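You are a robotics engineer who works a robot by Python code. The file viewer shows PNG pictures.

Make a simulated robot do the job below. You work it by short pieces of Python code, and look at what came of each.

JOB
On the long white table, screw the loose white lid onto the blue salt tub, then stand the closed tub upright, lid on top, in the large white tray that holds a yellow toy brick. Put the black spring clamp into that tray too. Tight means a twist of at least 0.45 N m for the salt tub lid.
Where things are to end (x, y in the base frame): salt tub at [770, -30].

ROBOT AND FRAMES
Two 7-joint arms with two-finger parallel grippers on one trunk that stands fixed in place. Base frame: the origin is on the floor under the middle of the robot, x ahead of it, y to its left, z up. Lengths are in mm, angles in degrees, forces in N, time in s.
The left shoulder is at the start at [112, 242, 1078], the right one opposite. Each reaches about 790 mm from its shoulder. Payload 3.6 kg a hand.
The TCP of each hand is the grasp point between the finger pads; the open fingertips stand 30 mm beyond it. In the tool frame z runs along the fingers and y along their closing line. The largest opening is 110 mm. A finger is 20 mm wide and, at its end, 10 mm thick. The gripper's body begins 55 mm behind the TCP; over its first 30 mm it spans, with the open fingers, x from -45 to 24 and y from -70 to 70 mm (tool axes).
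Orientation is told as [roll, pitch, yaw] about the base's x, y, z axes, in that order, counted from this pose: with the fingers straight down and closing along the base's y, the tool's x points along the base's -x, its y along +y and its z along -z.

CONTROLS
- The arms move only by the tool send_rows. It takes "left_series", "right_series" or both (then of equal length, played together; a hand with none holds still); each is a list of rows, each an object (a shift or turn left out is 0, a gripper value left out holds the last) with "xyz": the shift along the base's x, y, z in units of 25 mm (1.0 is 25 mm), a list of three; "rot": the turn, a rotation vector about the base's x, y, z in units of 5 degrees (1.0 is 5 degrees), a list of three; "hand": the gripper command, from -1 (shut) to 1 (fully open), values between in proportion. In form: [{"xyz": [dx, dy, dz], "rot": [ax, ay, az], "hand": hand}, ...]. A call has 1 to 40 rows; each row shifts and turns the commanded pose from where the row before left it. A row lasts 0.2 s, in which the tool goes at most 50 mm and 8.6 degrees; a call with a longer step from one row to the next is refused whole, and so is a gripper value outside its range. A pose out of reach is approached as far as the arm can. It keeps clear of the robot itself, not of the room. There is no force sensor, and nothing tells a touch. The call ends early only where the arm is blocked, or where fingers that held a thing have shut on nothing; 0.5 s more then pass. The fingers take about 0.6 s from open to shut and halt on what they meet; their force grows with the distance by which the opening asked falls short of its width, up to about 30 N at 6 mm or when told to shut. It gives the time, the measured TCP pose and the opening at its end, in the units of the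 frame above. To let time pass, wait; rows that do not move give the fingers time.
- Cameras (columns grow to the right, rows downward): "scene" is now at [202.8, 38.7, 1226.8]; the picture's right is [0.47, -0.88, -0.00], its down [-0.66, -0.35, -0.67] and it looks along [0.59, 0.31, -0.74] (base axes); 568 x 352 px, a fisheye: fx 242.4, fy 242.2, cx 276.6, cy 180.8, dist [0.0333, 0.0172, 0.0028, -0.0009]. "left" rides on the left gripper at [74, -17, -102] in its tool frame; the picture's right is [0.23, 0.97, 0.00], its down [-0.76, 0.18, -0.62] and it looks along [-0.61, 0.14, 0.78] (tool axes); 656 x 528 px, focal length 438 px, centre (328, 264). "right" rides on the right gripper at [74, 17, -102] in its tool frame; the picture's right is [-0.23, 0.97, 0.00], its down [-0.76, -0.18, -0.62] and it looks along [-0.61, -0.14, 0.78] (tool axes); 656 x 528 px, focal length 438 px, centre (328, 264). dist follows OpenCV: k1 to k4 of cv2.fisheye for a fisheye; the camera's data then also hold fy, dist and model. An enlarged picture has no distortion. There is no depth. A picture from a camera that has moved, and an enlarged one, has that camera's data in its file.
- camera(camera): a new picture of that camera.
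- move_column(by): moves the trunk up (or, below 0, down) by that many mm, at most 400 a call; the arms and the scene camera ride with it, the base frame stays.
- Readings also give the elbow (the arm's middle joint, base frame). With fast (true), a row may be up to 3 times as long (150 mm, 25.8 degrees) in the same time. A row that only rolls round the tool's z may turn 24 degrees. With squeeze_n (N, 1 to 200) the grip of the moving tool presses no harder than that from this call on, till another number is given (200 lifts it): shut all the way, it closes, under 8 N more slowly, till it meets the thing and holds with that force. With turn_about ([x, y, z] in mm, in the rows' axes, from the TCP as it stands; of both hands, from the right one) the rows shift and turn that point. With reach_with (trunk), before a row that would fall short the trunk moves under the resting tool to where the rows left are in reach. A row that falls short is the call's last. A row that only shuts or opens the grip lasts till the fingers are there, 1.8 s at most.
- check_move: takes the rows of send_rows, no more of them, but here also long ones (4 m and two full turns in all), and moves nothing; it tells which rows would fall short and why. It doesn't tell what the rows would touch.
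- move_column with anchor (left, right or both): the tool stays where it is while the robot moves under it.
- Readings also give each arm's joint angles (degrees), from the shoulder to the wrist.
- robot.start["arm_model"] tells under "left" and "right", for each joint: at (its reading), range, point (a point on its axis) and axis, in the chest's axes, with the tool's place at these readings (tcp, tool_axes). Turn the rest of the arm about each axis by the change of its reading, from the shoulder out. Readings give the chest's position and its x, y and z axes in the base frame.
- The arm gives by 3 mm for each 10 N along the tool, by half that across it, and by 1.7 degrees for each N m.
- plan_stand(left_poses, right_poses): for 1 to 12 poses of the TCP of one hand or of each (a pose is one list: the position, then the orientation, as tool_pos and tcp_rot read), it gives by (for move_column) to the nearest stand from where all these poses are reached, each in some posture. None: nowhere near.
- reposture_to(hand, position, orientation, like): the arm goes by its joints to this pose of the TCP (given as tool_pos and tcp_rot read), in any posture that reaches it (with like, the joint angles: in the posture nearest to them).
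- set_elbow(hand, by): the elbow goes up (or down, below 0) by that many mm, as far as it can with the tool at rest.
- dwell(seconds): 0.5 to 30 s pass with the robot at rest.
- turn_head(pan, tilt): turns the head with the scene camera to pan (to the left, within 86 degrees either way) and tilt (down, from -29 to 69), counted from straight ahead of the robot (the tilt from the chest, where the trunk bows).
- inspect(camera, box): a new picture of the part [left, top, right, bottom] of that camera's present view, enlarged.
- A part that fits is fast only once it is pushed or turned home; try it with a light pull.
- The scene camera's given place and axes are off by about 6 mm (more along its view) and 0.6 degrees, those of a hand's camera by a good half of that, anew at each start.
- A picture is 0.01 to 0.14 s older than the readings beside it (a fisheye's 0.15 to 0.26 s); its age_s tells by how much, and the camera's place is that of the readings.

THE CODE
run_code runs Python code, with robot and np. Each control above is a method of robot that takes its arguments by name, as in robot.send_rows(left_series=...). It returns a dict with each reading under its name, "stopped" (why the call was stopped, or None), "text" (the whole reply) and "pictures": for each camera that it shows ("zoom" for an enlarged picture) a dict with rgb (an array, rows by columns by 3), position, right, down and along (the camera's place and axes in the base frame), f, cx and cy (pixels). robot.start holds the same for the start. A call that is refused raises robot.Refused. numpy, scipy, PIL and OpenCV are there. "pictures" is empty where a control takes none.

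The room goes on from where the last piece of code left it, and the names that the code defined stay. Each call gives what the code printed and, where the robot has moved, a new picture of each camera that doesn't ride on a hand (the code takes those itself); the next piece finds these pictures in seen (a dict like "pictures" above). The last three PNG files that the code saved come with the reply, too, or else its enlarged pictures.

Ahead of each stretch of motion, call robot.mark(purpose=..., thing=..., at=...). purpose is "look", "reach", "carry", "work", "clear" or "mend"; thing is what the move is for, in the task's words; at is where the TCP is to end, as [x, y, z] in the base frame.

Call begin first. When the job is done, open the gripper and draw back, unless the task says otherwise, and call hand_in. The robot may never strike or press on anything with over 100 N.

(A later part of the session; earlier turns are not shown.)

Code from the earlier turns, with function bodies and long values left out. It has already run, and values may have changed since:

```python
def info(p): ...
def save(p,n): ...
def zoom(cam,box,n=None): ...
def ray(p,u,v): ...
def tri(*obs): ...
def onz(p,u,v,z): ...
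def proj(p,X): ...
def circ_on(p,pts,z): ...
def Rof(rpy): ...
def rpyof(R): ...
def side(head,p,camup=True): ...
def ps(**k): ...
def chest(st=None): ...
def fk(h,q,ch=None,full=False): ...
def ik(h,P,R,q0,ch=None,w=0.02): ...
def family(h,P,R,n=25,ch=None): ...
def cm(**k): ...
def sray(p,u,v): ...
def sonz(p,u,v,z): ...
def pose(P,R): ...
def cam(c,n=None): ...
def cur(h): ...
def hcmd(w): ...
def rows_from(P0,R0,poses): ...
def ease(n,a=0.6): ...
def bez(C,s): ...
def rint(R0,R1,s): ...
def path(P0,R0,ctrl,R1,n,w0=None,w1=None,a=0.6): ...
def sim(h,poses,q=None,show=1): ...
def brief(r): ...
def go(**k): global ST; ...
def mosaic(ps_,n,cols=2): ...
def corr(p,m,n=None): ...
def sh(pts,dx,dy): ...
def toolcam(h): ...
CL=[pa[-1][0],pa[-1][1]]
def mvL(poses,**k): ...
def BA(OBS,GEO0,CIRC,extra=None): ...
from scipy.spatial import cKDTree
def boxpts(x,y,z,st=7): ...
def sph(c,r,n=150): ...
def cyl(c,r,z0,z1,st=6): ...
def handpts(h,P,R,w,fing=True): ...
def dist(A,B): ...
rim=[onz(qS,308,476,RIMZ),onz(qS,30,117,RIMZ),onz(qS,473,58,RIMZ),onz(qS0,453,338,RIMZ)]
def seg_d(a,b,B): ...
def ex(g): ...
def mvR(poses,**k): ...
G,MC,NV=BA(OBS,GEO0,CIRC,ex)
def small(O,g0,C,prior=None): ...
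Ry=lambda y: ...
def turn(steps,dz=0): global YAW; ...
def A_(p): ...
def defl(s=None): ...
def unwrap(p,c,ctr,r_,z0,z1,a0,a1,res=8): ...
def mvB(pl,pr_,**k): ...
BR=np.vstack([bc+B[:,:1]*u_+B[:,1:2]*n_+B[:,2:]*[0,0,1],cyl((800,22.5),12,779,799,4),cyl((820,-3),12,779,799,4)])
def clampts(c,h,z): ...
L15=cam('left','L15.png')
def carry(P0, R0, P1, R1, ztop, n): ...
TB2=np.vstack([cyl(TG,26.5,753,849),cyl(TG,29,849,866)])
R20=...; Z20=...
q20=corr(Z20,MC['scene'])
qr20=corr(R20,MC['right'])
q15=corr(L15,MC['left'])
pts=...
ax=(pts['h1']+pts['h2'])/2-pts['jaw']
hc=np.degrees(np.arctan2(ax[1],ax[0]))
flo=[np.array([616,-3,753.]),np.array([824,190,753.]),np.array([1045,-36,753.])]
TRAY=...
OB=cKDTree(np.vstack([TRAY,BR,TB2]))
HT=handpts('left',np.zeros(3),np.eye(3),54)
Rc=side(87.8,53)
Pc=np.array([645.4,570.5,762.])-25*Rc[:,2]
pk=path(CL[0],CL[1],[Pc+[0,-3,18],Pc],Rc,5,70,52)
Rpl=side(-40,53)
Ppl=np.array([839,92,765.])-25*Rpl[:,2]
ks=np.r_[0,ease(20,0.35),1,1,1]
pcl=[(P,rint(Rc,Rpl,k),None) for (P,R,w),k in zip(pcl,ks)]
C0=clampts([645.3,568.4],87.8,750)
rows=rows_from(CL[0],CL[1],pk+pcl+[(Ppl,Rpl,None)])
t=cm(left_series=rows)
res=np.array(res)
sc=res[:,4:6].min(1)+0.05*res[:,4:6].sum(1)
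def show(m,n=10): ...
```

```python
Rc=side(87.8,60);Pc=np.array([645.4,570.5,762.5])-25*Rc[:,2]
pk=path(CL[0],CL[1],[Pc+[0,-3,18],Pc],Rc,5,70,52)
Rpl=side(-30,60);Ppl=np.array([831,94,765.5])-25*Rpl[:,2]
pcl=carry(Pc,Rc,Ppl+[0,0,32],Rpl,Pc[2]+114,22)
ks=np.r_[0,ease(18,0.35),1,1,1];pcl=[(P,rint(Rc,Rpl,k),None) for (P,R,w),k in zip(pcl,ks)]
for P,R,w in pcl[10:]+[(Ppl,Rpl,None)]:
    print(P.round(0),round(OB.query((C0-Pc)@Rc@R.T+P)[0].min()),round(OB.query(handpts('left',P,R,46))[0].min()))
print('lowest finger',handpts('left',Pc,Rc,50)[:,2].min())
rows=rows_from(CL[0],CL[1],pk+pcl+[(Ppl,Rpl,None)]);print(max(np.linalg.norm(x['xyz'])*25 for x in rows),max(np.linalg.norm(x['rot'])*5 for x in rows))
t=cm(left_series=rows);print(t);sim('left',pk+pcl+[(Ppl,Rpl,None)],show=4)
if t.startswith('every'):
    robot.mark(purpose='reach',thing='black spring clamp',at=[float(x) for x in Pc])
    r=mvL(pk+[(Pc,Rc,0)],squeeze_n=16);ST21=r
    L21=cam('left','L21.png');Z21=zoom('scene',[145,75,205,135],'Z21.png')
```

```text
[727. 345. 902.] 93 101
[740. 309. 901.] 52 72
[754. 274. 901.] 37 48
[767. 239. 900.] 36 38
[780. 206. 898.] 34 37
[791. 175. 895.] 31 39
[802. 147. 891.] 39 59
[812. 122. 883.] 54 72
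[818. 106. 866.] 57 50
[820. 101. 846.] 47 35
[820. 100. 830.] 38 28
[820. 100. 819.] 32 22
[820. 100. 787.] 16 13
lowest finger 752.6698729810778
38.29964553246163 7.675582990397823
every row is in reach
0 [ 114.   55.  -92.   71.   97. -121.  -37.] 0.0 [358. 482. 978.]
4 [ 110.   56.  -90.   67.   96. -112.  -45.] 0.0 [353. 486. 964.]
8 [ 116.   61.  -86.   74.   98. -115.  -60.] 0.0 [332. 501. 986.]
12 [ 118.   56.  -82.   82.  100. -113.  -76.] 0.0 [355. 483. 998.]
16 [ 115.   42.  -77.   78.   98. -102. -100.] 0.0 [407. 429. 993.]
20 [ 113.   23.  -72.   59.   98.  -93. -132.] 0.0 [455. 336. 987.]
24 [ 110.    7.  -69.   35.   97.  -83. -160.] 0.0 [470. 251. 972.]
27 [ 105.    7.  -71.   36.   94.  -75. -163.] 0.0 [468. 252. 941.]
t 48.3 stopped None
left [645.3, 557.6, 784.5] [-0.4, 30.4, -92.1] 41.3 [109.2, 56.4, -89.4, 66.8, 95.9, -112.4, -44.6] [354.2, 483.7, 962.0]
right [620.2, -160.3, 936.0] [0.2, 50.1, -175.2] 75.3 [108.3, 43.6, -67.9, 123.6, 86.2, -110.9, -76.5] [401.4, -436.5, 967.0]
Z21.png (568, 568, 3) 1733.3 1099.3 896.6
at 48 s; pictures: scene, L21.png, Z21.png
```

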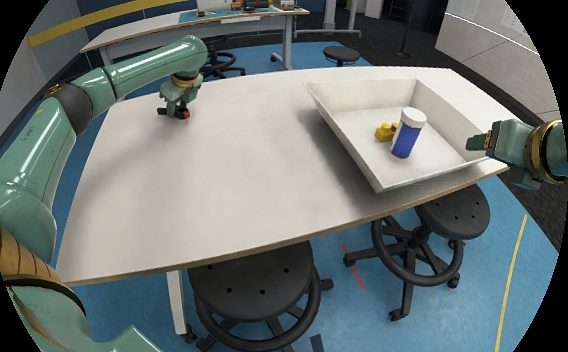

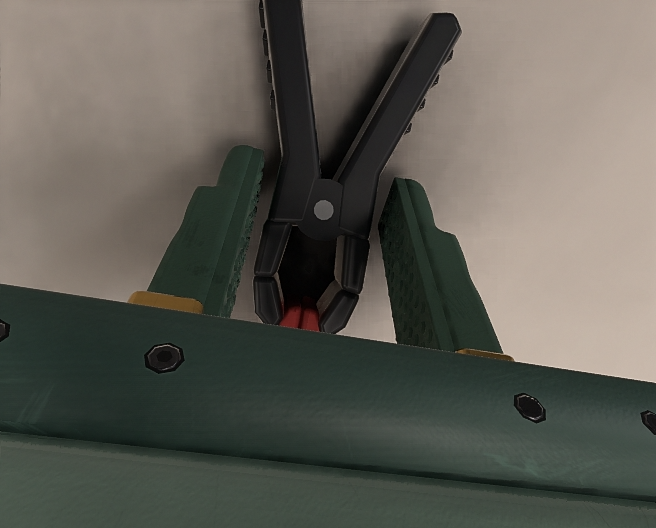

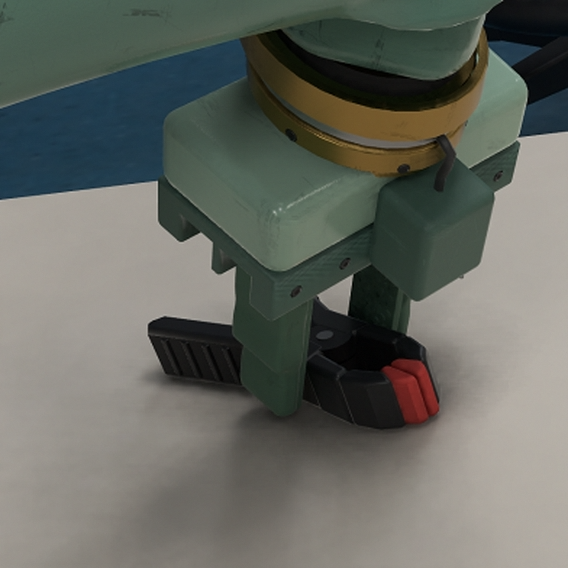

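```python
r=robot.dwell(seconds=0.6);ST=r;brief(r)
L22=cam('left','L22.png');ZL22=zoom('left',[200,120,460,340],'ZL22.png')
```

```text
t 48.9 stopped None
left [645.2, 557.7, 784.5] [-0.4, 30.4, -92.1] 41.3 [109.2, 56.4, -89.4, 66.8, 95.9, -112.4, -44.6] [354.2, 483.7, 962.0]
right [620.2, -160.3, 935.9] [0.2, 50.1, -175.2] 75.3 [108.3, 43.6, -67.9, 123.6, 86.2, -110.9, -76.5] [401.4, -436.5, 967.0]
ZL22.png (528, 656, 3) 1050.5 323.2 345.6
at 49 s; pictures: scene, L22.png, ZL22.png
```

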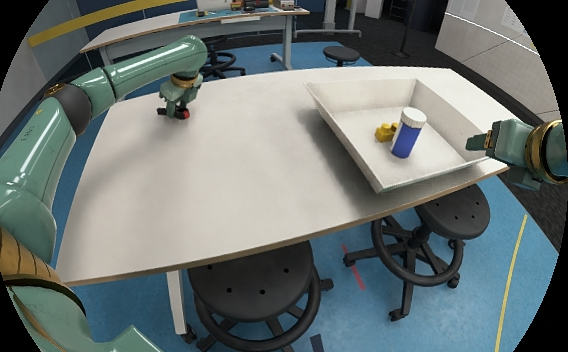

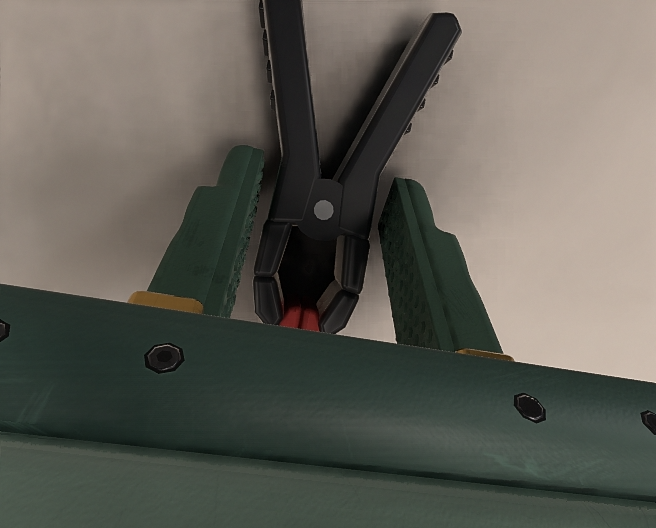

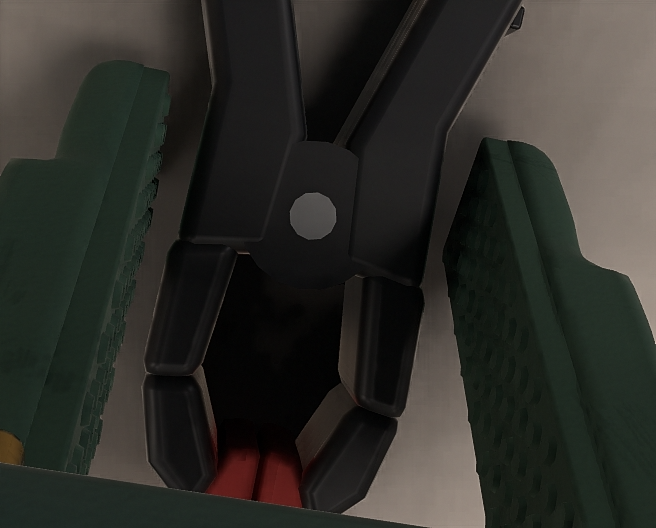

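```python
q22=corr(L22,MC['left']);print(onz(q22,323,210,769),onz(q22,447,13,769))
robot.mark(purpose='carry',thing='black spring clamp',at=[float(x) for x in Ppl])
r=mvL(pcl[:3]);ST23=r
L23=cam('left','L23.png');Z23=zoom('scene',[140,65,210,135],'Z23.png')
```

```text
[644.95 566.96 769.  ] [673.32 631.22 769.  ]
t 50.0 stopped None
left [645.2, 557.1, 831.8] [-0.3, 30.3, -102.5] 41.3 [112.9, 60.0, -86.3, 72.5, 96.6, -114.9, -53.8] [337.6, 496.3, 979.5]
right [620.3, -160.3, 935.7] [0.1, 49.9, -175.1] 75.3 [108.3, 43.6, -67.9, 123.6, 86.2, -110.8, -76.5] [401.4, -436.5, 967.0]
Z23.png (568, 568, 3) 1460.8 982.9 843.4
at 50 s; pictures: scene, L23.png, Z23.png
```

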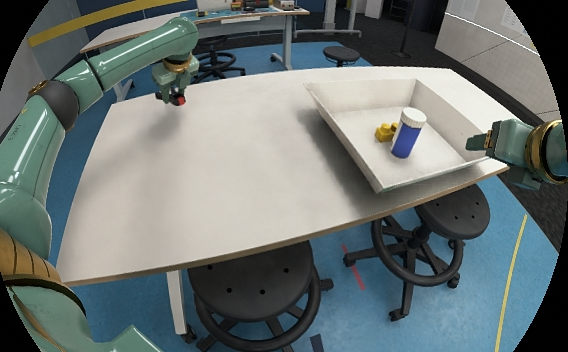

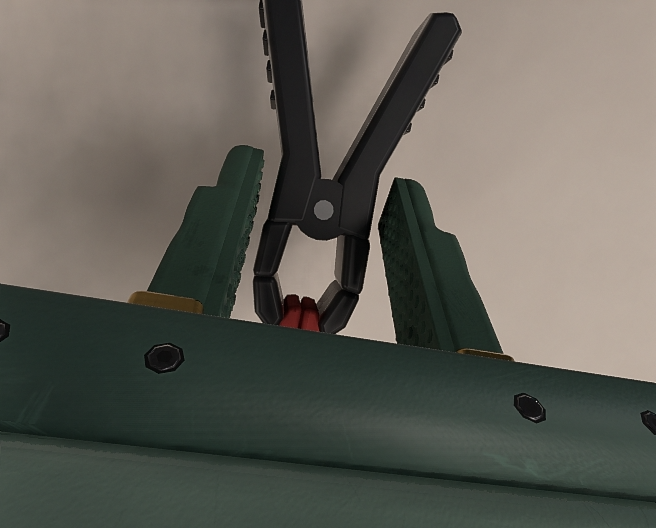

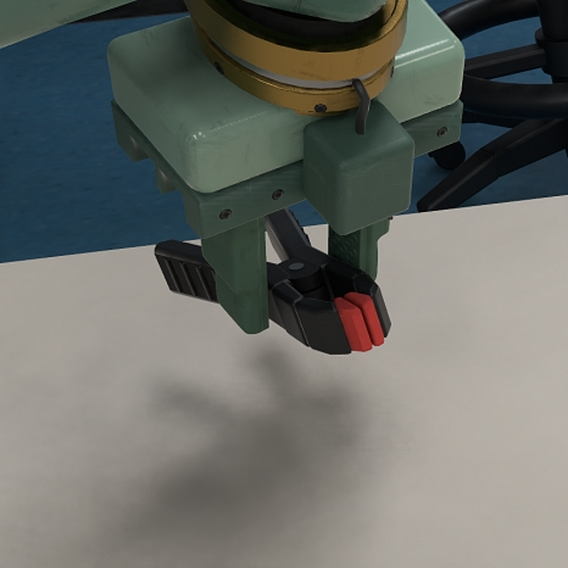

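```python
print(OB.query(handpts('left',Ppl,Rpl,52))[0].min())
r=mvL(pcl[3:]);ST24=r
L24=cam('left','L24.png');Z24=zoom('scene',[290,50,440,190],'Z24.png')
```

```text
13.148556015270021
t 54.1 stopped None
left [820.4, 99.0, 818.9] [-0.1, 30.1, 149.9] 41.3 [106.9, 7.3, -68.5, 36.8, 94.1, -79.9, -160.4] [470.6, 254.4, 954.1]
right [620.3, -160.6, 935.8] [0.1, 49.9, -175.1] 75.3 [108.2, 43.6, -67.9, 123.6, 86.1, -110.8, -76.6] [401.7, -436.8, 968.5]
Z24.png (568, 568, 3) 701.5 -38.9 511.4
at 54 s; pictures: scene, L24.png, Z24.png
```

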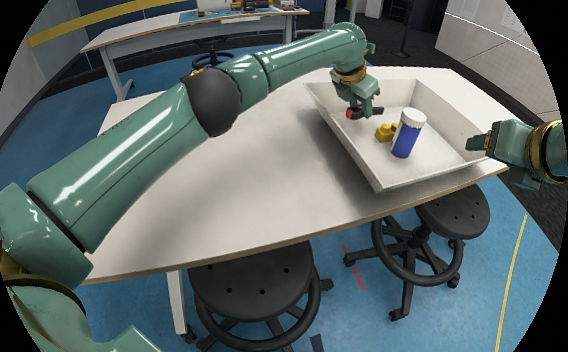

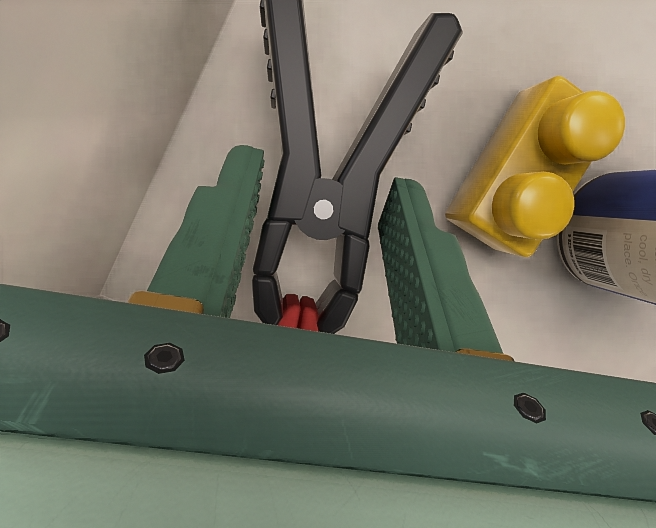

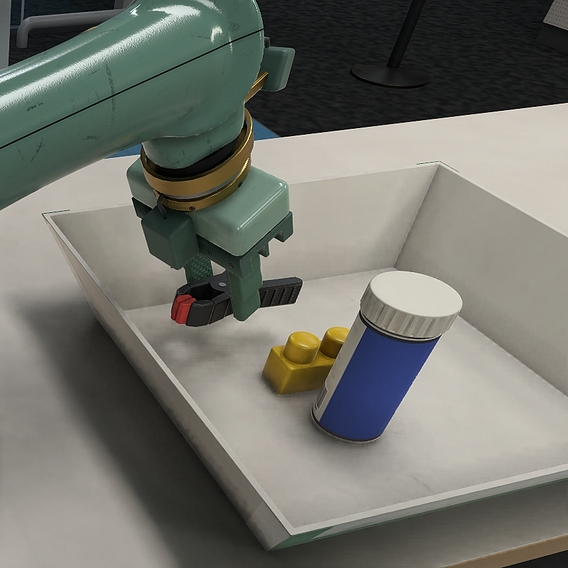

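```python
q24=corr(L24,MC['left'])
a,b=onz(q24,103,295,753),onz(q24,232,5,753);d_=(b-a)[:2]/np.linalg.norm((b-a)[:2]);nn=np.array([d_[1],-d_[0]])
Cn=(C0-Pc)@Rc@Rpl.T+Ppl;gap=((Cn[:,:2]-a[:2])@nn).min();print(a,b,'gap to far wall',gap,'brick',onz(q24,446,215,753),onz(q24,522,92,753))
if gap>6:
    r=mvL(path(CL[0],CL[1],[Ppl+[0,0,-0.5]],Rpl,5));ST25=r;print(CL[0])
    L25=cam('left','L25.png');Z25=zoom('scene',[320,70,420,170],'Z25.png')
```

```text
[821.75 192.31 753.  ] [911.31 101.25 753.  ] gap to far wall 16.46433781422514 brick [804.11  43.02 753.  ] [843.4   -4.35 753.  ]
t 55.4 stopped None
left [819.8, 101.2, 787.2] [-0.1, 30.2, 149.9] 41.3 [104.0, 7.2, -68.7, 36.6, 91.8, -76.3, -162.1] [467.2, 252.4, 938.5]
right [619.9, -160.5, 936.3] [0.1, 50.1, -175.1] 75.3 [108.2, 43.6, -67.9, 123.6, 86.1, -110.8, -76.6] [401.7, -436.8, 968.5]
[820.17 100.25 786.65]
Z25.png (568, 568, 3) 1074.5 -194.5 602.8
at 55 s; pictures: scene, L25.png, Z25.png
```

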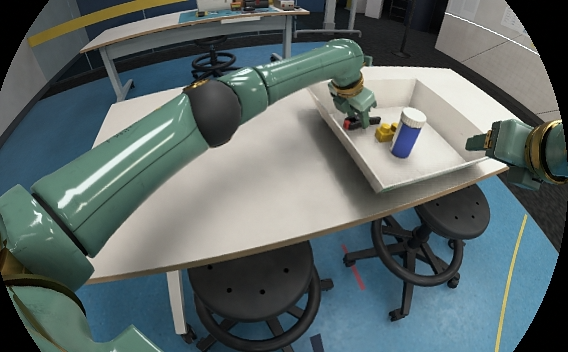

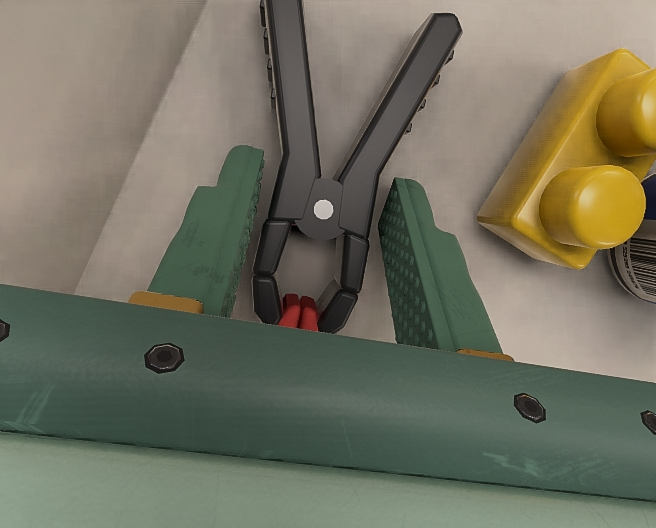

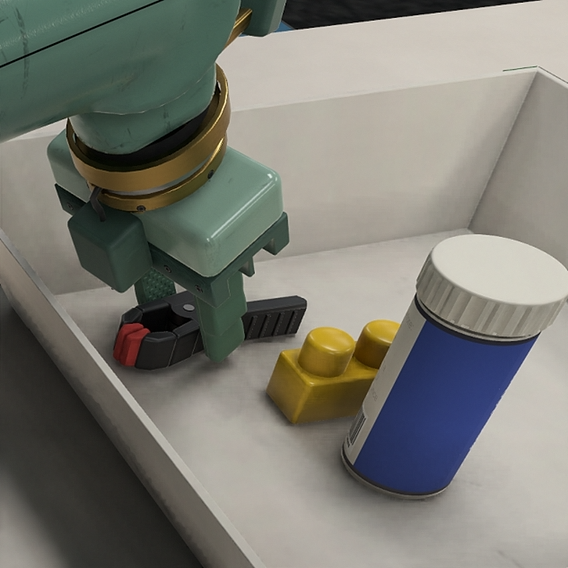

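```python
Pe=np.array([700,220,945.]);Re=side(-15,60)
pw=path(CL[0],CL[1],[CL[0]+[-4,2,80],CL[0]+[-20,12,150],Pe],Re,9)
pw=[(P,rint(Rpl,Re,max(0,(i-2)/6)),None if i<3 else 56+(i-2)*4) for i,(P,R,w) in enumerate(pw)]
print([round(OB.query(handpts('left',P,R,w or 56))[0].min()) for P,R,w in [(CL[0],CL[1],56)]+pw])
t=cm(left_series=rows_from(CL[0],CL[1],pw));print(t)
if t.startswith('every'):
    robot.mark(purpose='clear',thing='black spring clamp',at=[float(x) for x in Pe])
    r=mvL([(CL[0],CL[1],56)]+pw)
    L26=cam('left','L26.png');Z26=zoom('scene',[300,70,450,200],'Z26.png');R26=cam('right','R26.png')
```

```text
[13, 13, 23, 38, 63, 70, 66, 75, 81, 88]
every row is in reach
t 58.1 stopped None
left [700.0, 221.1, 944.5] [0.2, 30.6, 165.0] 80.2 [117.2, 41.6, -71.9, 89.0, 109.0, -102.6, -116.9] [404.9, 428.7, 1005.4]
right [620.3, -160.6, 935.7] [0.1, 49.9, -175.1] 75.3 [108.2, 43.6, -67.9, 123.6, 86.1, -110.8, -76.6] [401.8, -438.5, 966.7]
Z26.png (568, 568, 3) 699.3 -68.1 454.3
at 58 s; pictures: scene, L26.png, Z26.png, R26.png
```

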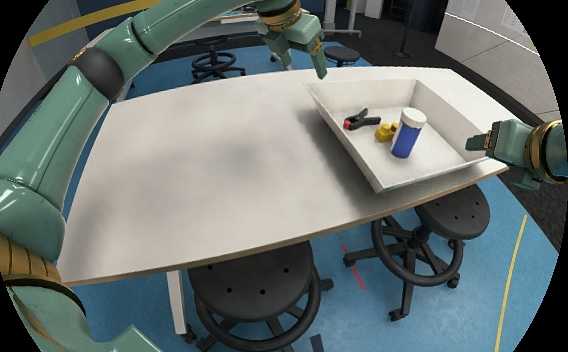

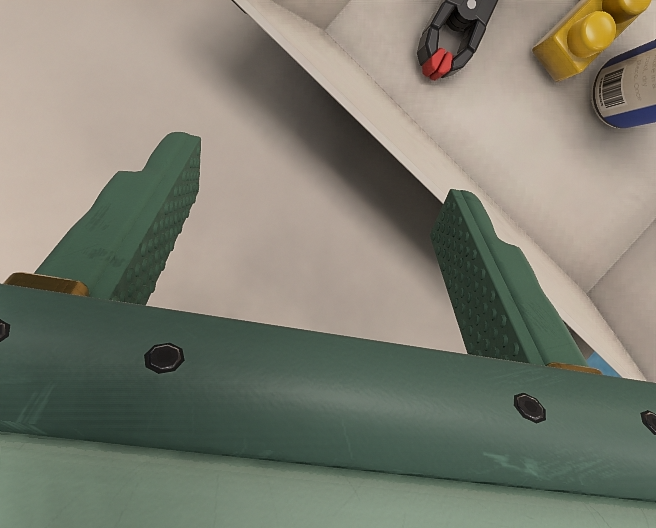

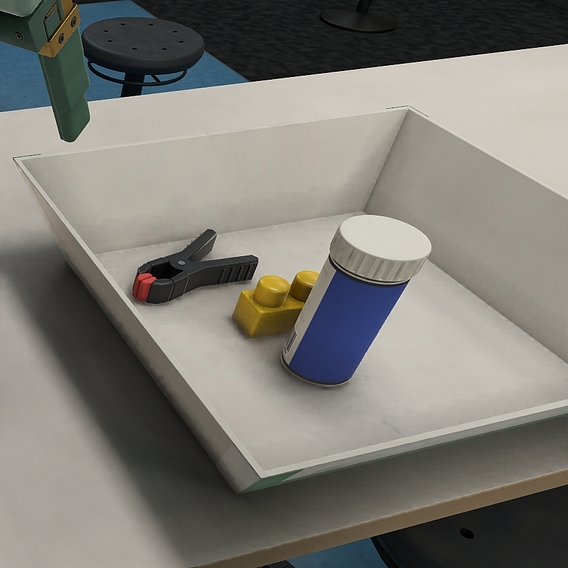

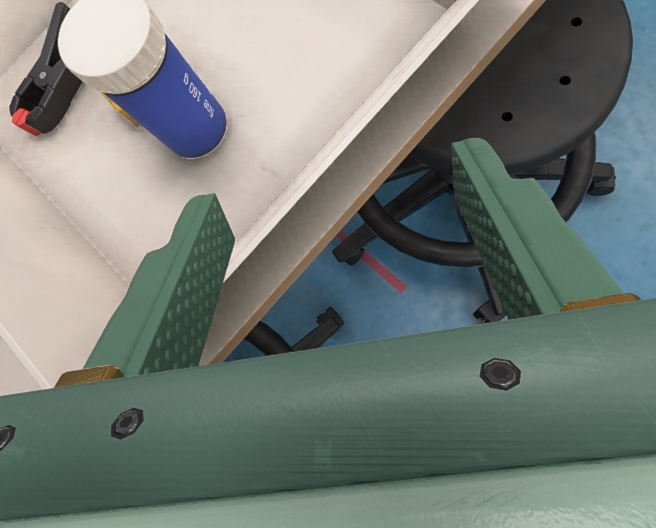

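Request:
hand_in()

```text
Handed in.
```

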